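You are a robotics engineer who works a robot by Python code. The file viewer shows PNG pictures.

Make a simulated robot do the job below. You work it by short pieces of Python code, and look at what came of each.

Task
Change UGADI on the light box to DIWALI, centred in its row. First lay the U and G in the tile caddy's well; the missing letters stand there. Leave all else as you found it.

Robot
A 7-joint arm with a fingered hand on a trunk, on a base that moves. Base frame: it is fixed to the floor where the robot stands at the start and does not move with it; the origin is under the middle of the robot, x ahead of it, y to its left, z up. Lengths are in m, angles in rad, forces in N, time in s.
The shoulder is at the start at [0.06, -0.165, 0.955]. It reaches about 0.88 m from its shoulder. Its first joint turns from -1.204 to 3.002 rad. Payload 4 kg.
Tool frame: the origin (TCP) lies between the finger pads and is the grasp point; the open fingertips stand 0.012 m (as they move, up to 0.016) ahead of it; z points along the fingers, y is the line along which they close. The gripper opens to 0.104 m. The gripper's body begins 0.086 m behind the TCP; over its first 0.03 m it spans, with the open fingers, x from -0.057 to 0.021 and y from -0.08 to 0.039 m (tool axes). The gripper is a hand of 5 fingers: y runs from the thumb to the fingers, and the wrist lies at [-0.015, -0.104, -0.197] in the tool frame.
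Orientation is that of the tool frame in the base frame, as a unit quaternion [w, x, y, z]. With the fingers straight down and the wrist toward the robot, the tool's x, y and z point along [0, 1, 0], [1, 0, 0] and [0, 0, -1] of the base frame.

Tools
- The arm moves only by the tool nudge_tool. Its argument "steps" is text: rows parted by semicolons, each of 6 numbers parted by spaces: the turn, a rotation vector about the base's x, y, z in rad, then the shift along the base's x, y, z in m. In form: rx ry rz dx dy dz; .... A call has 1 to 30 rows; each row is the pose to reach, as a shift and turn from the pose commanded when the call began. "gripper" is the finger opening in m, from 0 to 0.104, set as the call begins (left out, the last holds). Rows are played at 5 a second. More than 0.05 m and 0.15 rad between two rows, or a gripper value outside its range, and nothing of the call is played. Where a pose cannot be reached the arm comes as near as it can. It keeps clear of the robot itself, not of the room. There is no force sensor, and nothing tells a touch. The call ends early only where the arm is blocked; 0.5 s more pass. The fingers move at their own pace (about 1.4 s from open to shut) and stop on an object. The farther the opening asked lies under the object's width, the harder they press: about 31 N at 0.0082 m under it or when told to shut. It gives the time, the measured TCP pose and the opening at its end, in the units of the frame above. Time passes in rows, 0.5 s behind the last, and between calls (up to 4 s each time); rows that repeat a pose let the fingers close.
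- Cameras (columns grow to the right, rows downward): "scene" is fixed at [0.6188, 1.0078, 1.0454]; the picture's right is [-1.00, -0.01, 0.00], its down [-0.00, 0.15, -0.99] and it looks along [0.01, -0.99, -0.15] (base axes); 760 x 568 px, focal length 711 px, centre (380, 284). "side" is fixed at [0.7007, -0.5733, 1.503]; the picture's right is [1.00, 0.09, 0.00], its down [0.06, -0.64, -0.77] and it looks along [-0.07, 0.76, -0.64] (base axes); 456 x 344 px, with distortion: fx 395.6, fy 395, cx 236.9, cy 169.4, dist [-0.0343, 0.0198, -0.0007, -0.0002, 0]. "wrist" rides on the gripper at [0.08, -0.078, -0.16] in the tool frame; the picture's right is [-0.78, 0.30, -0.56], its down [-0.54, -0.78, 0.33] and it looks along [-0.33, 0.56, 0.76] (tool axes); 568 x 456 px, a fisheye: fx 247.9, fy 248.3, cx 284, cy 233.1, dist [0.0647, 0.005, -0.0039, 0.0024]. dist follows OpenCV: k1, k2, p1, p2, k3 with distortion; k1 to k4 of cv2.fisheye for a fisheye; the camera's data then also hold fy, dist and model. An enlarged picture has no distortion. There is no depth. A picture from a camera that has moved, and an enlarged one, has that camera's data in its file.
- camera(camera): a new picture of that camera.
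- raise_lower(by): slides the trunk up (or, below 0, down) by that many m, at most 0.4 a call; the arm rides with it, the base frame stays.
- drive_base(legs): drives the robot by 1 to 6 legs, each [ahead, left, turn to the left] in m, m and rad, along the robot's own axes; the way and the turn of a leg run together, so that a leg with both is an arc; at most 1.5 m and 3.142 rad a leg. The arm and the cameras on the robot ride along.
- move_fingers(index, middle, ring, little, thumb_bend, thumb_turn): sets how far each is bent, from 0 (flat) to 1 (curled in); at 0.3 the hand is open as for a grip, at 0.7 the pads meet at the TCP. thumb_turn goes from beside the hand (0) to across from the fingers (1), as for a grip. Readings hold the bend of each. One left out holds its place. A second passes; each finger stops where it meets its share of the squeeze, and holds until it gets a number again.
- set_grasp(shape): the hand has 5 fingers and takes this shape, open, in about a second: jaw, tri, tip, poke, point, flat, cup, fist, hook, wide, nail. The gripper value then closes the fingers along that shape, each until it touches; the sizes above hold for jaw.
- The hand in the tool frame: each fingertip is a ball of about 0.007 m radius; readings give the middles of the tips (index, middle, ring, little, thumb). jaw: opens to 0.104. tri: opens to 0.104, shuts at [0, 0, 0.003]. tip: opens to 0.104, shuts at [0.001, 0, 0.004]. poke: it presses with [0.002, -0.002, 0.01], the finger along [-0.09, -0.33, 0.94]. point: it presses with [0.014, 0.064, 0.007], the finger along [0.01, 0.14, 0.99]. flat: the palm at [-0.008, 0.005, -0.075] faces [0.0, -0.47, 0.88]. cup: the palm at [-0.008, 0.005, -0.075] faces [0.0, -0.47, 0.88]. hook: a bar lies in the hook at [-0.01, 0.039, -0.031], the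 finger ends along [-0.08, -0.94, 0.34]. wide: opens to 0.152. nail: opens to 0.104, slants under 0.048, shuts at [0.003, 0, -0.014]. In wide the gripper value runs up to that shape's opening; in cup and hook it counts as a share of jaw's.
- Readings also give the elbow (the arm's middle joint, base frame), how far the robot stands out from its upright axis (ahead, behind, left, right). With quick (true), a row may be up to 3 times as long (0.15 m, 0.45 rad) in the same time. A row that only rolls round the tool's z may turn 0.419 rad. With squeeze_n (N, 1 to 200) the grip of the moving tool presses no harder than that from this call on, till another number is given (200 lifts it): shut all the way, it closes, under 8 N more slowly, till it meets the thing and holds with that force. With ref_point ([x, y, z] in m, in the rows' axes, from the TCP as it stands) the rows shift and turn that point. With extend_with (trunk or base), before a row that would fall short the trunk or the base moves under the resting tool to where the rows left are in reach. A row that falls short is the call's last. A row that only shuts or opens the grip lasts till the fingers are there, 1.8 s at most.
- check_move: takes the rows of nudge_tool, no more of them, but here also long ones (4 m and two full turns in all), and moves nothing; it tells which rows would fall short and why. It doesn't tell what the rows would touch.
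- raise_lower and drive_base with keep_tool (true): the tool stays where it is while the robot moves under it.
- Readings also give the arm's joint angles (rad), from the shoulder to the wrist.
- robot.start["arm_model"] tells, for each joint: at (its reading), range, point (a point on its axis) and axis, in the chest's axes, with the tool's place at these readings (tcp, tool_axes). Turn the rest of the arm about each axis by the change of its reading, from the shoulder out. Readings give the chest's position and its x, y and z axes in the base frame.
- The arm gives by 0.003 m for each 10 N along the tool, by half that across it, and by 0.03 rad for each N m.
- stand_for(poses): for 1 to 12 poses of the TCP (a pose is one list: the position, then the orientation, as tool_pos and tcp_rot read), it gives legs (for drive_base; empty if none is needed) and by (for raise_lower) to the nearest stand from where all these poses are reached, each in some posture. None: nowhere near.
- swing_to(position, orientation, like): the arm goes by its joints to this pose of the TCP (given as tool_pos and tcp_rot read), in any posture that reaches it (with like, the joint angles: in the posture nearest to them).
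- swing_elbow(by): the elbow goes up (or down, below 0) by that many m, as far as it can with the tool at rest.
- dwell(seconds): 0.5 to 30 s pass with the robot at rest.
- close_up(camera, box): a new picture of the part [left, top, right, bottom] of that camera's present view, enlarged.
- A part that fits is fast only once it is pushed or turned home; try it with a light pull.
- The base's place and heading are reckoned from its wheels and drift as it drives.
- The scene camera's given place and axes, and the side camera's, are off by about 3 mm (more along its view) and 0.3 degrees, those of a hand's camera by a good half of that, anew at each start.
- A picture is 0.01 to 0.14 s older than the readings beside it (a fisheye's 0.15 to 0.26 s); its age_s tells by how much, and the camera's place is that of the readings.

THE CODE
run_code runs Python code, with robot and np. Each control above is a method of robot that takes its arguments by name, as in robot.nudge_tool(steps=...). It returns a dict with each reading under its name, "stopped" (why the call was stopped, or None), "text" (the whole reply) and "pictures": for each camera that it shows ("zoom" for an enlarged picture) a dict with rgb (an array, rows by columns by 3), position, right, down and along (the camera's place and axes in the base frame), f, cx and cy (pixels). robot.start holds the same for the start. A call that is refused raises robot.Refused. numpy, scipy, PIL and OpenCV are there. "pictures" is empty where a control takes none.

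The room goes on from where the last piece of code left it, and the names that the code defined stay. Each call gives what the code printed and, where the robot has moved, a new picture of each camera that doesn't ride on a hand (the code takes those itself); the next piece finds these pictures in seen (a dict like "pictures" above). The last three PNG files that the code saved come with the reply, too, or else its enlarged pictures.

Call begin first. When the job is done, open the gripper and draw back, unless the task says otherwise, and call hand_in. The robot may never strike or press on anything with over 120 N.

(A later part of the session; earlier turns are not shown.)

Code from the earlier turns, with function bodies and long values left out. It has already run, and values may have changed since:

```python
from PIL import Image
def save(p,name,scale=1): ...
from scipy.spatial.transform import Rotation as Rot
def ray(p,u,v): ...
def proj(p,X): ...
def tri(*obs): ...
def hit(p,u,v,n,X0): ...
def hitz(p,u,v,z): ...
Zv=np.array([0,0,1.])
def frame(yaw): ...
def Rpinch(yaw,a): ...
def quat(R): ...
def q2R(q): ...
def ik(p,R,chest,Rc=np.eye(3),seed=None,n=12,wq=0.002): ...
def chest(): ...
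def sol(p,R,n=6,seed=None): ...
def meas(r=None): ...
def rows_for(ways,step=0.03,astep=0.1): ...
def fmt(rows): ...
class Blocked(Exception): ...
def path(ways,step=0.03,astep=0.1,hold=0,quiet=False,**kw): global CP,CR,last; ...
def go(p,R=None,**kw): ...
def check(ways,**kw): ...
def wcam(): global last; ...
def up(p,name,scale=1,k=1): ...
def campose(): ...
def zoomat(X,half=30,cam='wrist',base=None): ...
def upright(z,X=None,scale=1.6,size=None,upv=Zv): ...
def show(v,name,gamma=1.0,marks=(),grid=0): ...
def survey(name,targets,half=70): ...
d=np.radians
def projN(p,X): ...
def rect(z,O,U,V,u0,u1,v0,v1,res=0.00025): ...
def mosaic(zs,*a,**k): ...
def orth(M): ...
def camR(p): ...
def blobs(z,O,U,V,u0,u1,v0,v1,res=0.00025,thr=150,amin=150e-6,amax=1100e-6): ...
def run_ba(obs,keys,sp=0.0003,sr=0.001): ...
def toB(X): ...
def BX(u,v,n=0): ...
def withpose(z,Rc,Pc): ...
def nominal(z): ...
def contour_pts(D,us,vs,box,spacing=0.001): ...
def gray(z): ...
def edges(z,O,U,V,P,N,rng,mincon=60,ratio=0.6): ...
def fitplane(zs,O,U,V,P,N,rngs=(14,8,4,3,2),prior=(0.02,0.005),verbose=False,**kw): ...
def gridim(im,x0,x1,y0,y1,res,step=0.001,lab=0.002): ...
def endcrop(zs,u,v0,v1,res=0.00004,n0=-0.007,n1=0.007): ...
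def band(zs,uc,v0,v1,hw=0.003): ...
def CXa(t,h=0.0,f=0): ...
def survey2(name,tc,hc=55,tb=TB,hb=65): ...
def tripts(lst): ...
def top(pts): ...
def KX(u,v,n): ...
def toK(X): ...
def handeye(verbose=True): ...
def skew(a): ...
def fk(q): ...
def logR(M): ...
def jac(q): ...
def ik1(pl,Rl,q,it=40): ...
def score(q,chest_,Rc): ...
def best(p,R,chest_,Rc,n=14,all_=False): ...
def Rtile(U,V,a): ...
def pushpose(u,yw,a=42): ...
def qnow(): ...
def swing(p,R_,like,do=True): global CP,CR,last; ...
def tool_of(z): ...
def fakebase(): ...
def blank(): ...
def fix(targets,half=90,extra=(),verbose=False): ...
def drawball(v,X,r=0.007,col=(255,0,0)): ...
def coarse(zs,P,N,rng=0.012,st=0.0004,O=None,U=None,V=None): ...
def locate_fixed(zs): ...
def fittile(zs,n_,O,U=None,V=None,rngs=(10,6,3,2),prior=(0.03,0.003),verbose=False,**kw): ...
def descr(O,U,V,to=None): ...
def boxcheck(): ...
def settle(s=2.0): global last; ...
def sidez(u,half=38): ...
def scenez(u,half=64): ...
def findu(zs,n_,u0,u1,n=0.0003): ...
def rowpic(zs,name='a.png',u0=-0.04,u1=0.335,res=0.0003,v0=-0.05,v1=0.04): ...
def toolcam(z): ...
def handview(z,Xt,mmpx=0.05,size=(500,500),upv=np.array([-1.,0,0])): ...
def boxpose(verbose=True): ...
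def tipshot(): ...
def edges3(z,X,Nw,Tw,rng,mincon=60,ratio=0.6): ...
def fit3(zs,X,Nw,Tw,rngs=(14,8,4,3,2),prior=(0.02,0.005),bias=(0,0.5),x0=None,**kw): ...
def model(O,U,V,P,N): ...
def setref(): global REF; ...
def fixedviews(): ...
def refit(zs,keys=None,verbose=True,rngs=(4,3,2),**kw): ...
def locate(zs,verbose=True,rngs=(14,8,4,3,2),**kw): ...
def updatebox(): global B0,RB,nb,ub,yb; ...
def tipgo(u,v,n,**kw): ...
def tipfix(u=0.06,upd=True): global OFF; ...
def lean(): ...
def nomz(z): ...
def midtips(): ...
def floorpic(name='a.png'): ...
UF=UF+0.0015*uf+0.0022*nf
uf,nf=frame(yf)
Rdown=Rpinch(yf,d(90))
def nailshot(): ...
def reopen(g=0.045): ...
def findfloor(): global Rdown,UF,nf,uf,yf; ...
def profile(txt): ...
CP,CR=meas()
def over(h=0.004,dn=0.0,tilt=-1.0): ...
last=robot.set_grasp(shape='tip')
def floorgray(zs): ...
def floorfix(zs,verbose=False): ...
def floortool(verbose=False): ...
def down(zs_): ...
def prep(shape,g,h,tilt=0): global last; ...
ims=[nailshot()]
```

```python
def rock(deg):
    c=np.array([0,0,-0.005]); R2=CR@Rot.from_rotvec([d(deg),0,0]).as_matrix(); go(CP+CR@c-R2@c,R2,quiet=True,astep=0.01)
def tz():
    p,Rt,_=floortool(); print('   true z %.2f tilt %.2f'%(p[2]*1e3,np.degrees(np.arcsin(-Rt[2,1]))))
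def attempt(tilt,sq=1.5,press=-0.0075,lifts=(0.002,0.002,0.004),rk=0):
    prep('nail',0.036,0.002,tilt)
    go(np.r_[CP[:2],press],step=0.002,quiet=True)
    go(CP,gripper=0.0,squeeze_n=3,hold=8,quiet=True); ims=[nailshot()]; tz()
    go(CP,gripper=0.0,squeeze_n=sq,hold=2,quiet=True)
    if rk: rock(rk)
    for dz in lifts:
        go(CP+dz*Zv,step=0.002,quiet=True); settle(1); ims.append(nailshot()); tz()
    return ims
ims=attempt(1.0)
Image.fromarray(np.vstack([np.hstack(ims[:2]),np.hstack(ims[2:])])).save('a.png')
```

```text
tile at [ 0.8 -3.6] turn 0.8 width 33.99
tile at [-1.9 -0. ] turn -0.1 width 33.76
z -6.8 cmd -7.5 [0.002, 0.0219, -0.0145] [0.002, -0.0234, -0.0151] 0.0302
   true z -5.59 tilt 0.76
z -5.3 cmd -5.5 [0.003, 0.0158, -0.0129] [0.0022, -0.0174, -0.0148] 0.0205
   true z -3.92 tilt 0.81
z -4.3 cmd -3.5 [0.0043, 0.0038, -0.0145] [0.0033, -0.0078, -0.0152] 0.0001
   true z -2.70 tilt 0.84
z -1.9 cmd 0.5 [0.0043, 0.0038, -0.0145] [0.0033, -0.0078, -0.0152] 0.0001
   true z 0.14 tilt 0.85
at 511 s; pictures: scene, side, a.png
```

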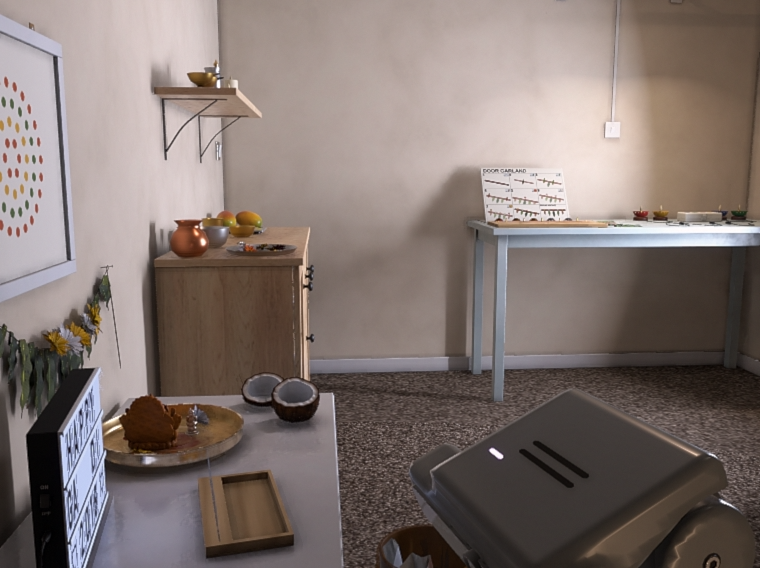

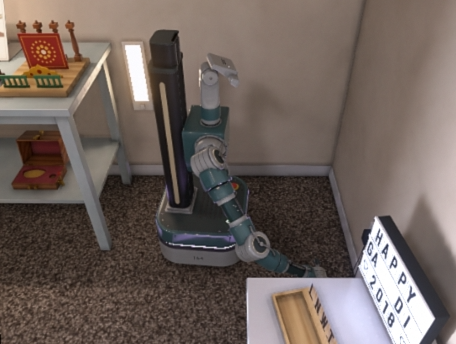

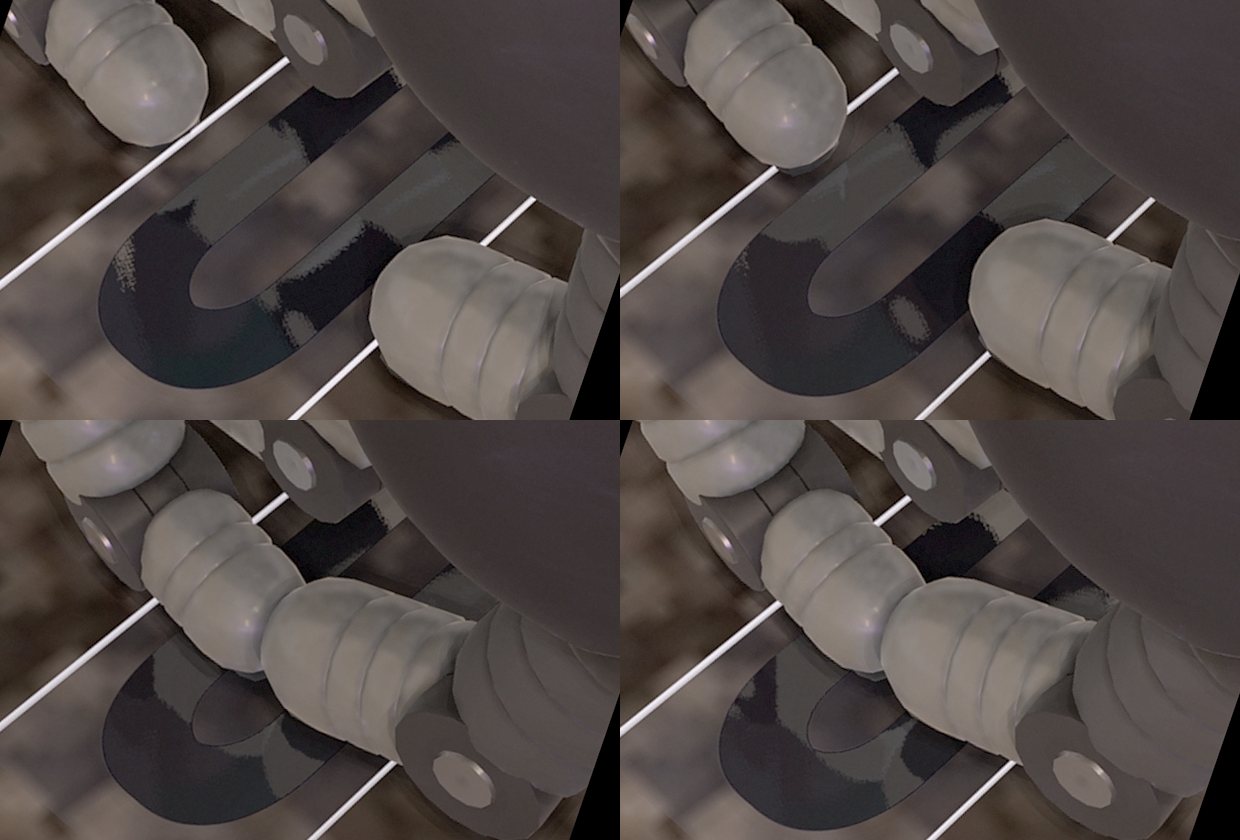

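```python
def trunk(dz):
    global last,CP
    last=robot.raise_lower(by=float(dz)); CP=CP+dz*Zv
prep('nail',0.036,0.002,0.5)
go(np.r_[CP[:2],-0.0068],step=0.002,quiet=True)
go(CP,gripper=0.0,squeeze_n=2,hold=10,quiet=True); settle(2); ims=[nailshot()]; tz()
for i in range(7):
    trunk(0.0003); settle(2); ims.append(nailshot()); tz()
    if last['finger_gap']<0.02: break
while len(ims)<8: ims.append(ims[0]*0)
Image.fromarray(np.vstack([np.hstack(ims[:4]),np.hstack(ims[4:])])).resize((1860,630)).save('a.png')
```

```text
tile at [1.2 3.3] turn 1.0 width 34.01
tile at [-1.3 -1.6] turn 0.1 width 33.76
z -6.2 cmd -6.8 [0.0023, 0.0219, -0.0143] [0.0018, -0.0244, -0.0148] 0.03
   true z -5.66 tilt 0.27
z -6.2 cmd -6.5 [0.0023, 0.0219, -0.0143] [0.0018, -0.0244, -0.0148] 0.03
   true z -5.66 tilt 0.27
z -6.2 cmd -6.2 [0.0023, 0.0219, -0.0143] [0.0018, -0.0244, -0.0148] 0.03
   true z -5.66 tilt 0.27
z -5.8 cmd -5.9 [0.0023, 0.0219, -0.0143] [0.0016, -0.0234, -0.0151] 0.0298
   true z -5.22 tilt 0.42
z -5.8 cmd -5.6 [0.0023, 0.0219, -0.0143] [0.0016, -0.0234, -0.0151] 0.0298
   true z -5.23 tilt 0.41
z -5.8 cmd -5.3 [0.0023, 0.0219, -0.0143] [0.0016, -0.0234, -0.0151] 0.0298
   true z -5.23 tilt 0.42
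z -6.2 cmd -5.0 [0.0023, 0.0219, -0.0143] [0.0016, -0.0234, -0.0151] 0.0294
   true z -4.97 tilt 0.45
z -6.2 cmd -4.7 [0.0023, 0.0219, -0.0143] [0.0016, -0.0234, -0.0151] 0.0294
   true z -4.97 tilt 0.45
at 545 s; pictures: scene, side, a.png
```

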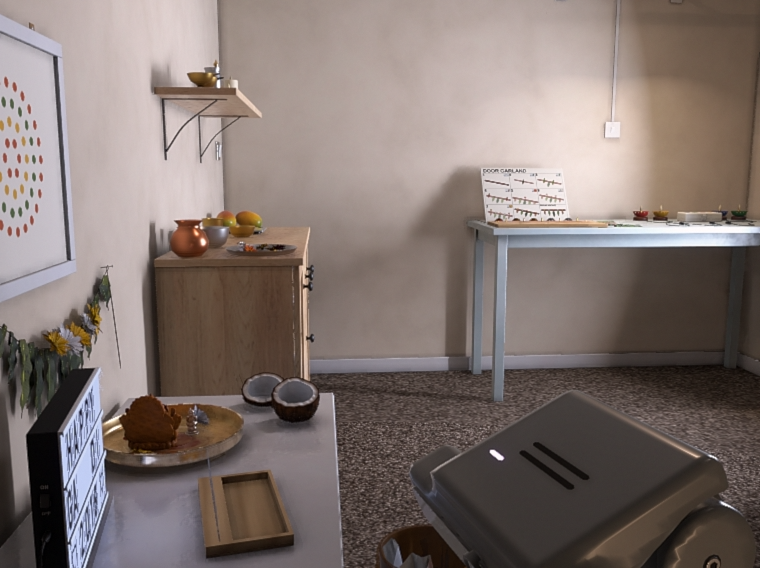

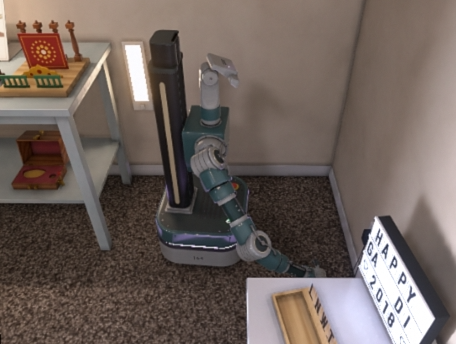

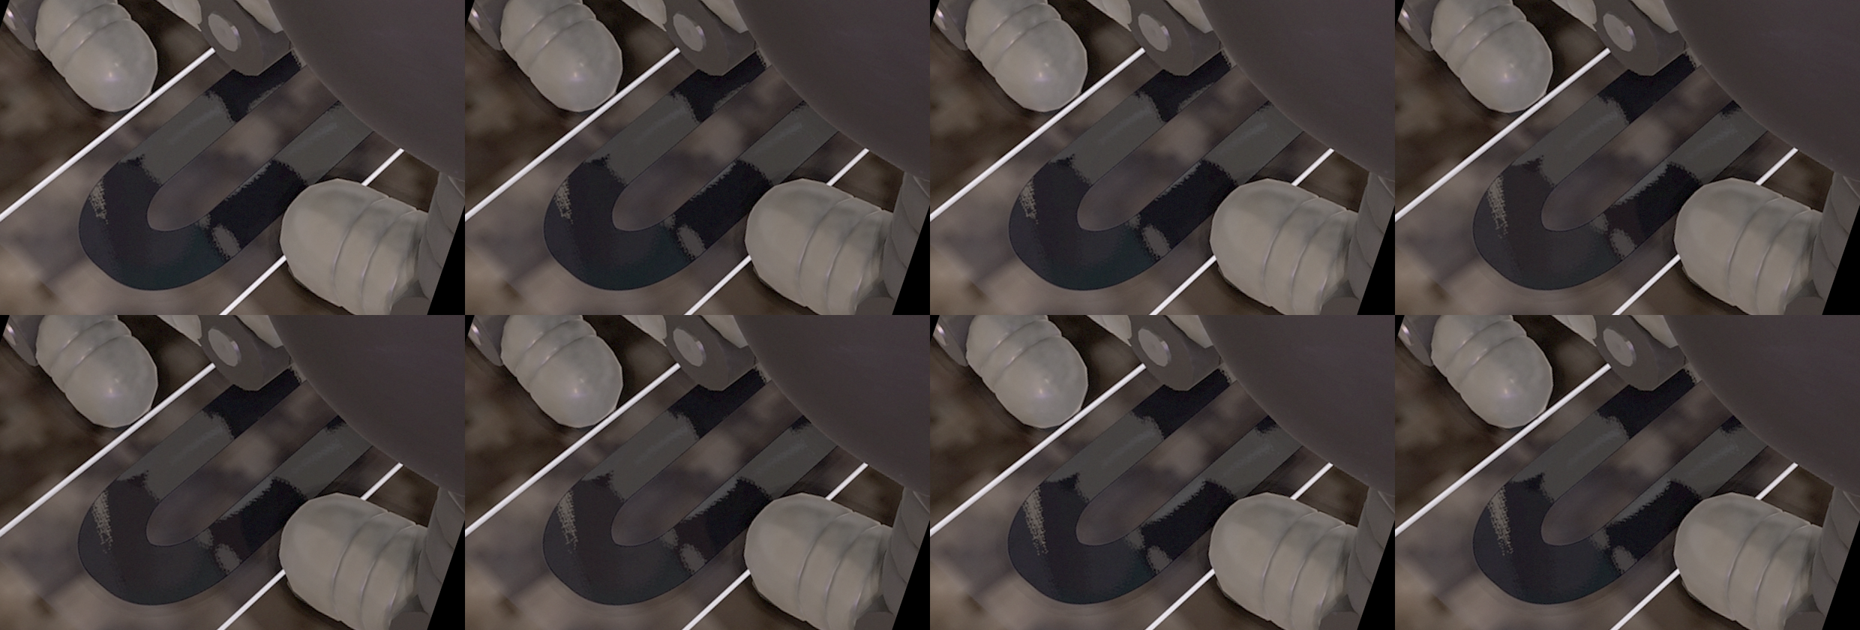

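```python
ims=[]
for i in range(8):
    trunk(0.0003); settle(2); ims.append(nailshot()); tz()
    if last['finger_gap']<0.02: break
while len(ims)<8: ims.append(ims[0]*0)
Image.fromarray(np.vstack([np.hstack(ims[:4]),np.hstack(ims[4:])])).resize((1860,630)).save('a.png')
```

```text
z -3.9 cmd -4.4 [0.0035, 0.0036, -0.0132] [0.0023, -0.0083, -0.0144] 0.0002
   true z -3.90 tilt 0.47
at 548 s; pictures: scene, side, a.png
```

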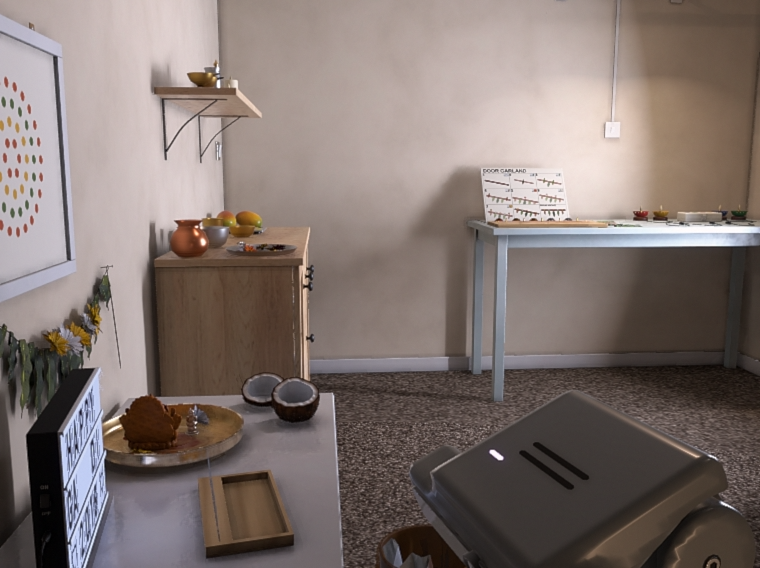

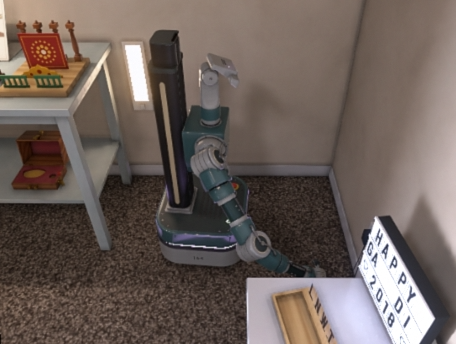

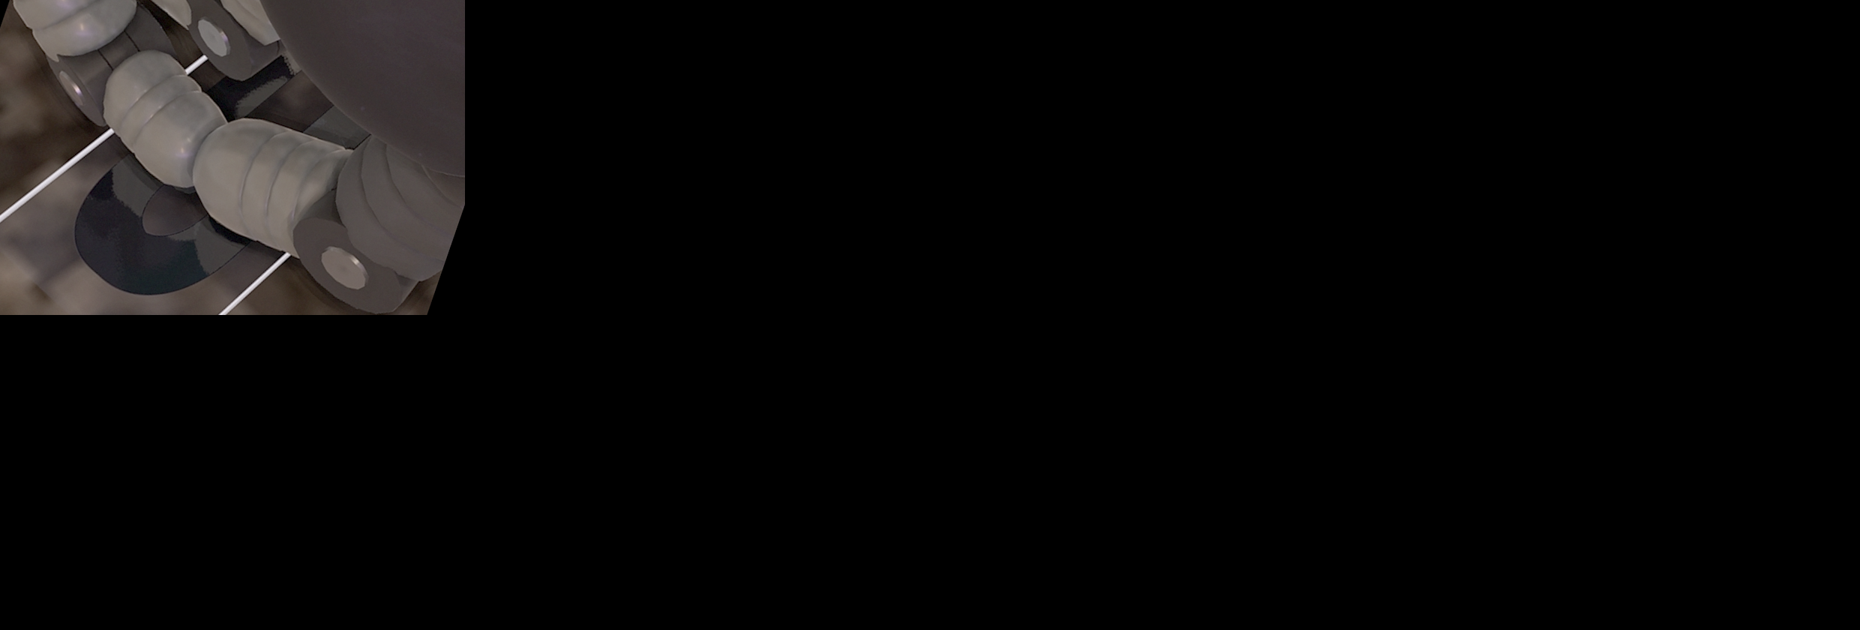

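```python
def span(): return (last['fingertips'][0][1]-last['fingertips'][4][1])*1e3
prep('tip',0.021,0.019,-1.5)
go(np.r_[CP[:2],0.0125],step=0.002,quiet=True); ims=[nailshot()]; tz()
go(CP,gripper=0.0,squeeze_n=2,hold=10,quiet=True); settle(2); ims.append(nailshot()); tz(); print('span',span())
for i in range(6):
    if span()<26: break
    trunk(0.0005); settle(2); ims.append(nailshot()); tz(); print('span',span())
while len(ims)<8: ims.append(ims[0]*0)
Image.fromarray(np.vstack([np.hstack(ims[:4]),np.hstack(ims[4:])])).resize((1860,630)).save('a.png')
```

```text
tile at [1.3 1.1] turn 0.2 width 34.03
tile at [-0.7 -0.8] turn -0.1 width 33.83
z 13.4 cmd 12.5 [0.0003, 0.0169, 0.004] [-0.0002, -0.0195, 0.0035] 0.0204
   true z 14.71 tilt -1.61
z 13.0 cmd 12.5 [0.0016, 0.0078, 0.0039] [0.0006, -0.0127, 0.002] 0.0094
   true z 13.55 tilt -1.65
span 20.499999999999996
at 567 s; pictures: scene, side, a.png
```

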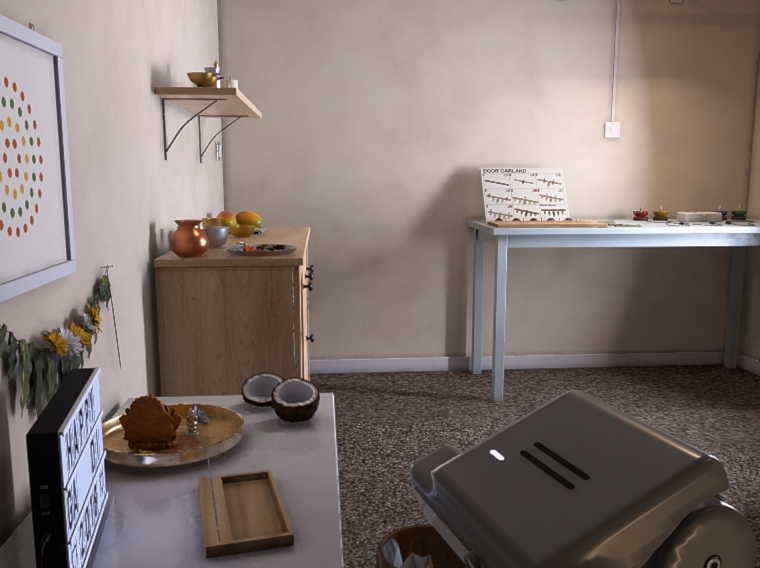

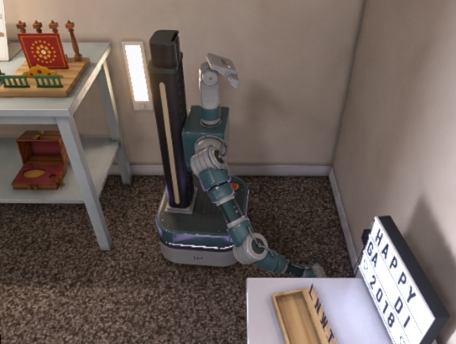

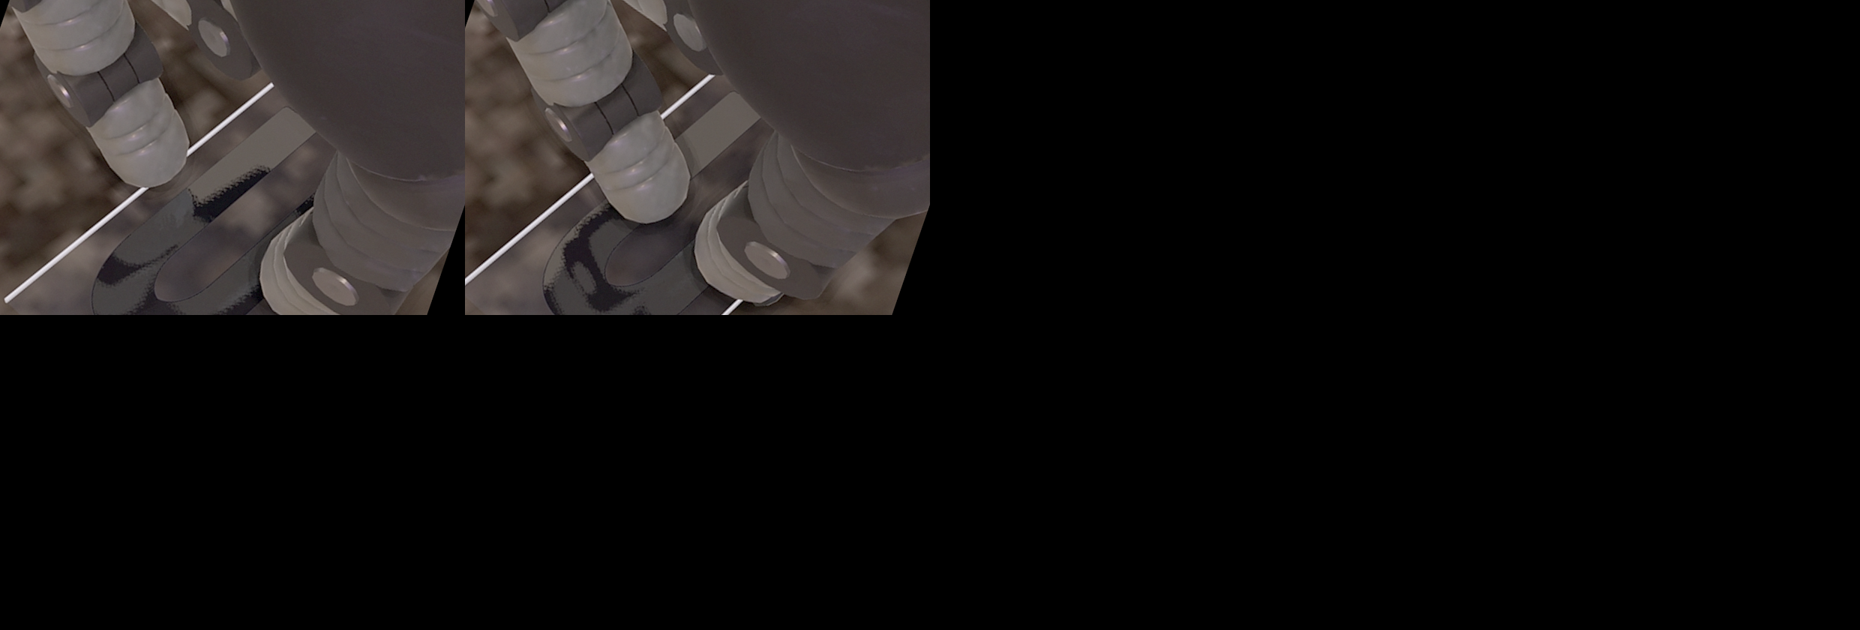

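```python
go(np.r_[CP[:2],0.04],step=0.01,quiet=True); go(CP,gripper=0.05,hold=3,quiet=True,squeeze_n=20)
last=robot.move_fingers(index=0.45,thumb_bend=0.2); settle(4); findfloor()
print(last['fingertips'],last['bend'])
th=np.array(last['fingertips'][4])
def Rt_(tilt): return Rdown@Rot.from_rotvec([d(tilt),0,0]).as_matrix()
FOFF=np.zeros(3)
def thumbgo(u,n,h,tilt,**kw):
    R_=Rt_(tilt); go(UF+u*uf+n*nf+h*Zv-R_@th-FOFF,R_,quiet=True,**kw)
def tilestrips(z,name=None):
    im=gridim((255*(mosaic([z],UF+0.0005*Zv,uf,nf,-0.05,0.05,-0.04,0.05,res=0.0002)/255.)**0.6).astype(np.uint8),-0.05,0.05,-0.04,0.05,0.0002,0.005,0.01)
    return im
def state(upd=False):
    global FOFF
    p,Rt,zs=floortool(); f_=np.array(last['fingertips'])
    if upd: FOFF=(p+Rt@th)-(CP+CR@th)
    print('thumb',((p+Rt@f_[4]-UF)@np.c_[uf,nf,Zv]*1e3).round(1),'index',((p+Rt@f_[0]-UF)@np.c_[uf,nf,Zv]*1e3).round(1),last['bend'][0],last['bend'][4],'press',((p+Rt@th-CP-CR@th-FOFF)[2]*1e3).round(1))
    return tilestrips(zs[0])
thumbgo(0,-0.0195,0.014,-10,step=0.01); settle(); Image.fromarray(state(True)).save('a.png')
```

```text
tile at [-1.3  4.7] turn 1.3 width 33.98
[[0.0052, 0.0387, 0.0037], [-0.0095, -0.0038, -0.0468], [-0.0256, -0.0069, -0.0554], [-0.0361, -0.0088, -0.0625], [-0.0047, -0.0663, -0.0013]] [0.45, 0.93, 0.95, 0.96, 0.25, 0.99]
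thumb [  0.6 -21.1  12.7] index [-10.4  84.8  26.5] 0.45 0.25 press 0.0
at 578 s; pictures: scene, side, a.png
```

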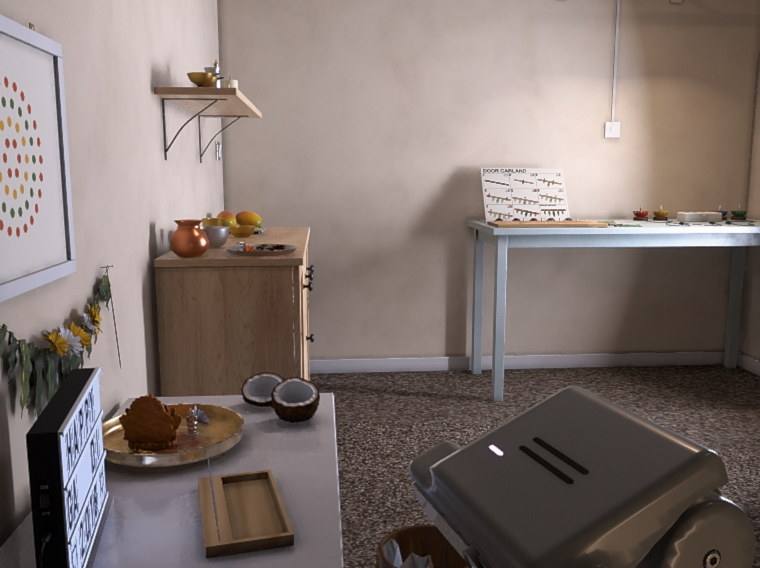

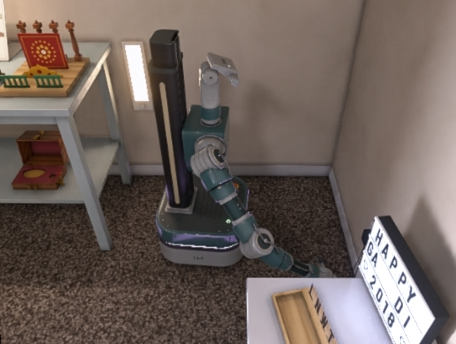

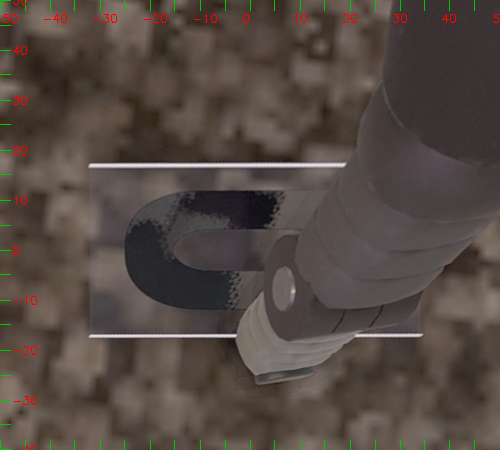

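```python
print(UF)
thumbgo(0,-0.025,0.025,-10,step=0.01)
last=robot.move_fingers(index=0.8); settle(3); print(last['fingertips'],last['bend']); th=np.array(last['fingertips'][4])
TILT=2
thumbgo(0,-0.019,0.013,TILT,step=0.005); settle(); ims=[state(True)]
thumbgo(0,-0.019,0.009,TILT,step=0.002); settle(1); ims.append(state())
thumbgo(0,-0.019,0.0075,TILT,step=0.002); settle(0.6); ims.append(state())
thumbgo(0,-0.022,0.0075,TILT,step=0.001); settle(0.6); ims.append(state())
Image.fromarray(np.hstack(ims)).save('a.png')
```

```text
[1.0403 0.3755 0.    ]
[[0.0048, -0.0125, -0.0141], [-0.0095, -0.0038, -0.0468], [-0.0256, -0.0069, -0.0554], [-0.0361, -0.0088, -0.0625], [-0.0051, -0.0666, -0.0018]] [0.8, 0.93, 0.95, 0.96, 0.27, 1.0]
thumb [ -0.5 -18.4  12.8] index [-10.6  36.1  23.4] 0.8 0.27 press -0.0
thumb [ -0.2 -18.6  10.3] index [-10.3  35.8  20.8] 0.8 0.27 press 1.3
thumb [  5.  -12.7   7.6] index [-10.2  35.9  19.9] 0.8 0.16 press 2.0
thumb [  7.4 -17.9   8.4] index [-9.2 33.6 19.4] 0.8 0.38 press 1.4
at 592 s; pictures: scene, side, a.png
```

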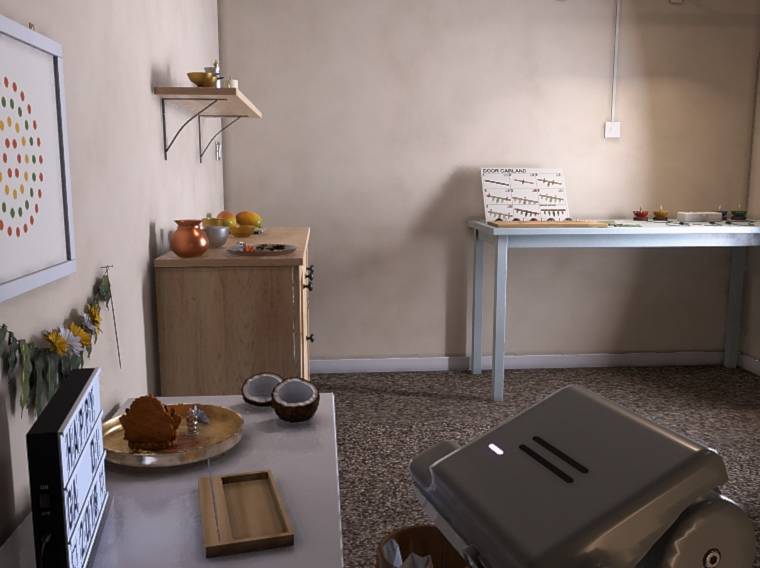

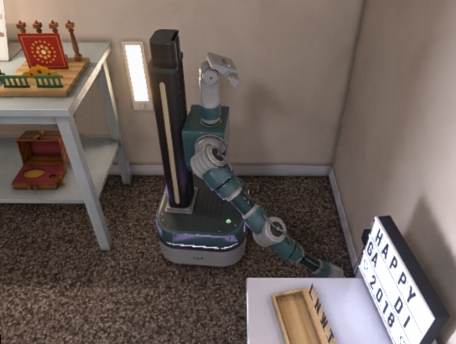

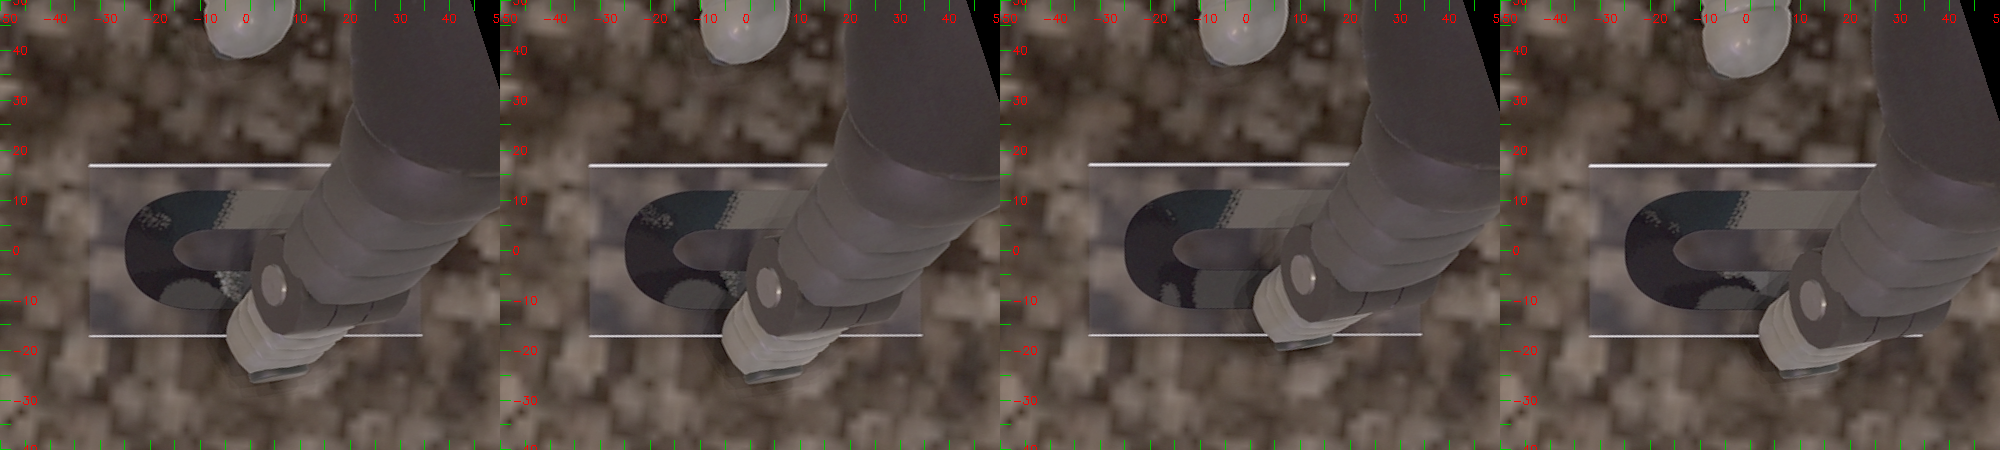

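```python
go(CP+0.025*Zv-0.02*nf,step=0.01,quiet=True)
last=robot.set_grasp(shape='tip'); go(CP,gripper=0.04,hold=3,quiet=True)
go(UF+0.04*Zv,Rdown,quiet=True)
ims=[]
for tl in [-0.7,-1.0]:
    prep('tip',0.019,0.019,tl)
    go(np.r_[CP[:2],0.012],step=0.002,quiet=True); print('span0',span()); tz()
    go(CP,gripper=0.0,squeeze_n=2,hold=10,quiet=True); settle(2); ims.append(nailshot()); tz(); print('span',span())
    if span()>28.5: break
Image.fromarray(np.hstack(ims)).save('a.png')
```

```text
tile at [-0.2 -1. ] turn 0.2 width 33.74
tile at [-0.2  0.9] turn -0.1 width 33.99
span0 33.5
   true z 13.54 tilt -0.60
z 12.3 cmd 12.0 [0.0, 0.0141, 0.0036] [-0.0001, -0.0179, 0.0043] 0.0133
   true z 13.87 tilt -0.64
span 32.0
at 613 s; pictures: scene, side, a.png
```

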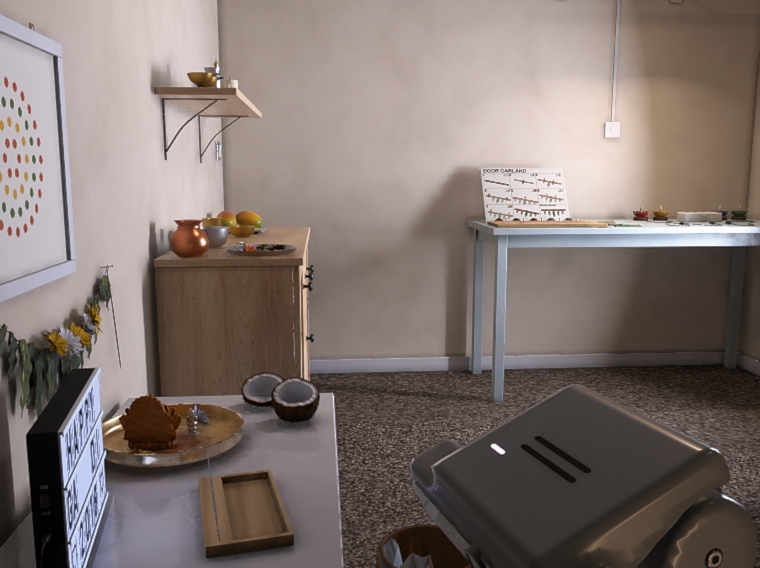

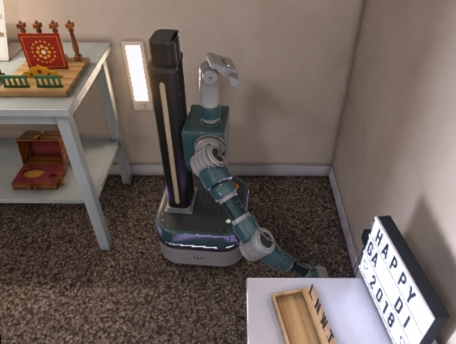

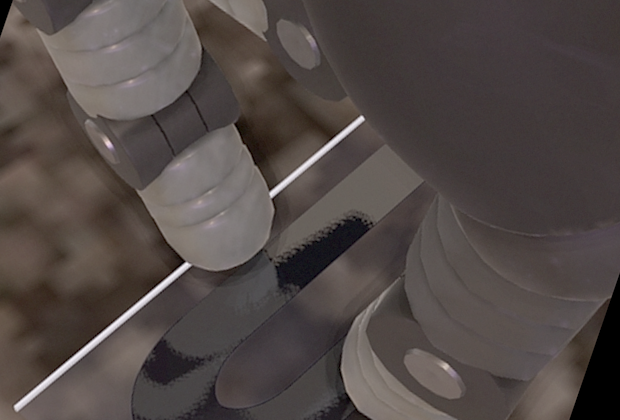

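```python
ims=[]
for i in range(8):
    if span()<26: break
    trunk(0.0005); settle(1.5); ims.append(nailshot()); tz(); print('span',span())
while len(ims)<8: ims.append(ims[0]*0)
Image.fromarray(np.vstack([np.hstack(ims[:4]),np.hstack(ims[4:])])).resize((1860,630)).save('a.png')
```

```text
z 12.3 cmd 12.5 [-0.0004, 0.0137, 0.004] [-0.0001, -0.0179, 0.0043] 0.0133
   true z 13.87 tilt -0.62
span 31.6
z 12.3 cmd 13.0 [0.0011, 0.0137, 0.004] [0.0003, -0.0172, 0.0033] 0.0132
   true z 13.91 tilt -0.69
span 30.900000000000002
z 12.3 cmd 13.5 [0.0011, 0.0137, 0.004] [0.0003, -0.0172, 0.0033] 0.0132
   true z 13.92 tilt -0.69
span 30.900000000000002
z 13.4 cmd 14.0 [0.0011, 0.0137, 0.004] [-0.0011, -0.0169, 0.0031] 0.0132
   true z 14.24 tilt -0.68
span 30.599999999999998
z 13.0 cmd 14.5 [0.0019, 0.0109, 0.003] [0.0005, -0.0126, 0.0023] 0.0132
   true z 13.87 tilt -0.64
span 23.5
at 623 s; pictures: scene, side, a.png
```

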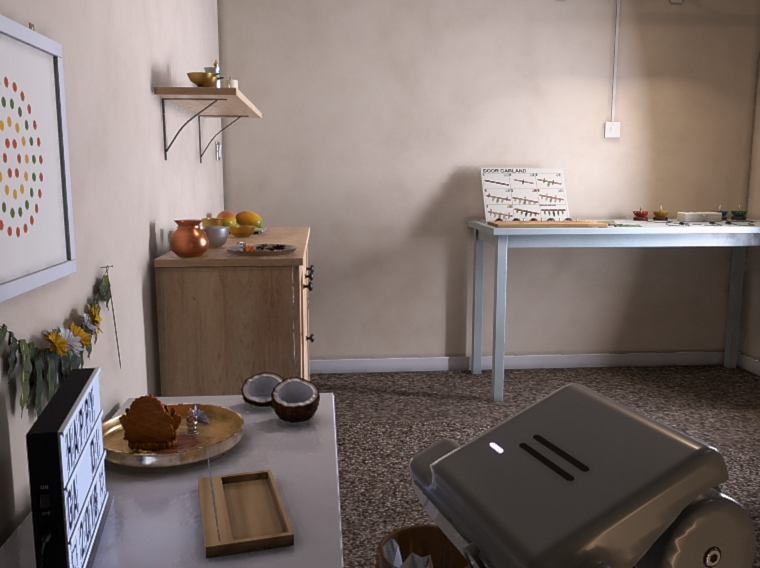

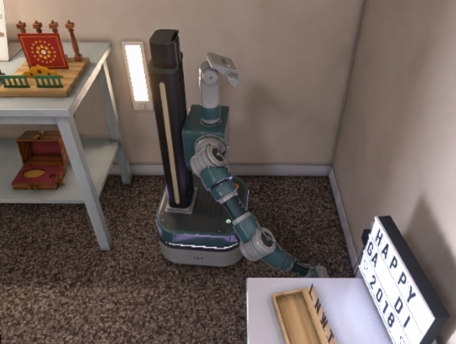

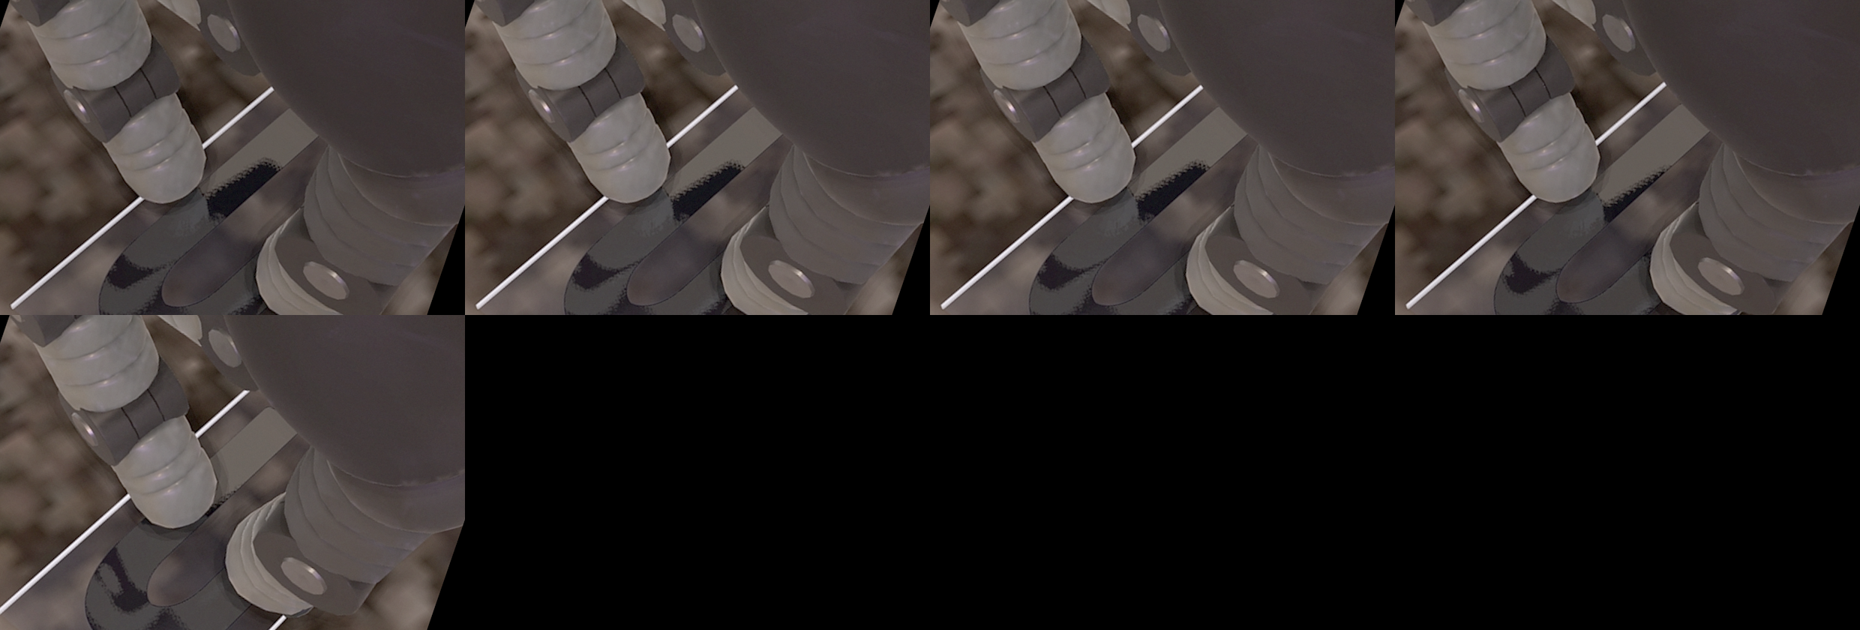

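```python
go(np.r_[CP[:2],0.04],step=0.01,quiet=True); go(CP,gripper=0.04,hold=3,quiet=True,squeeze_n=10); settle(1); findfloor()
go(CP,gripper=0.0,hold=6,quiet=True); settle(2); print(last['fingertips'][0],last['fingertips'][4])
th=np.array(last['fingertips'][0])+[0,0.0045,0.0088]   # index nail tip
FOFF=np.zeros(3); TILT=12
def corner(name=None):
    p,Rt,zs=floortool(); z=withpose(zoomat(UF,half=48,base=fakebase()),camR(zs[0]),zs[0]['position'])
    print('nail',((p+Rt@th-UF)@np.c_[uf,nf,Zv]*1e3).round(2),'cmd',((CP+CR@th+FOFF-UF)[2]*1e3).round(1))
    return p+Rt@th,tilestrips(z)
thumbgo(0.030,0.014,0.005,TILT,step=0.01); settle(); X,im=corner(); FOFF=X-(CP+CR@th); ims=[im]
for h in [-0.001,-0.004,-0.007]:
    thumbgo(0.030,0.014,h,TILT,step=0.002); settle(1); ims.append(corner()[1])
thumbgo(0.030,0.014,0.01,TILT,step=0.003)
Image.fromarray(np.hstack(ims)).save('a.png')
```

```text
tile at [0.7 3.2] turn 2.8 width 34.04
[0.0023, -0.0022, 0.0031] [-0.0069, -0.0047, 0.0026]
nail [28.83 11.81  7.37] cmd 5.0
!! t: 642.7
tool_pos: [1.0621, 0.3515, 0.0152]
tcp_rot: [-0.058, 0.617, 0.781, -0.076]
finger_gap: 0.0001
shape: tip
bend: [0.71, 0.93, 0.95, 0.96, 0.7, 1.0]
fingertips: [[0.0026, 0.0005, 0.003], [-0.0086, -0.0048, -0.0473], [-0.0254, -0.0069, -0.0559], [-0.0359, -0.0085, -0.0622], [-0.0062, -0.005, 0.0028]]
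joint angles: [0.843, 0.281, 0.271, 0.169, 0.372, -0.702, -0.876]
elbow: [0.7548, 0.4208, 0.4104]
out of reach, approached as far as the arm can: row 4 (row 4: the arm is stretched; short by 0.004 m and 0.0 rad)
joints allow a turn about the tool's z of: [1.047, 0.0]
trunk travel left (down, up): [-0.105, 0.805]
robot x, y, heading: [0.4391, 0.685, -0.006]
stands out: [0.686, 0.24, 0.24, 0.418]
chest position: [0.4398, 0.6853, 0.6092]
chest axes: [[1.0, -0.0035, -0.0029], [0.0035, 1.0, 0.0027], [0.0029, -0.0027, 1.0]]
cmd [1.0672 0.3472 0.0088]
Traceback (most recent call last):
  File "code75", line 12, in <module>
    thumbgo(0.030,0.014,h,TILT,step=0.002); settle(1); ims.append(corner()[1])
    ~~~~~~~^^^^^^^^^^^^^^^^^^^^^^^^^^^^^^^
  File "code71", line 9, in thumbgo
    R_=Rt_(tilt); go(UF+u*uf+n*nf+h*Zv-R_@th-FOFF,R_,quiet=True,**kw)
                  ~~^^^^^^^^^^^^^^^^^^^^^^^^^^^^^^^^^^^^^^^^^^^^^^^^^
  File "code10", line 32, in go
    def go(p,R=None,**kw): return path([(p,R)],**kw)
                                  ~~~~^^^^^^^^^^^^^^
  File "code10", line 29, in path
    print('!!',r['text']); print('cmd',CP); CP,CR=p,Rm; raise Blocked(str(r['stopped']))
                                                        ^^^^^^^^^^^^^^^^^^^^^^^^^^^^^^^^
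Blocked: None
at 643 s; pictures: scene, side, 805_zoom.png, 810_zoom.png, 811_zoom.png
```

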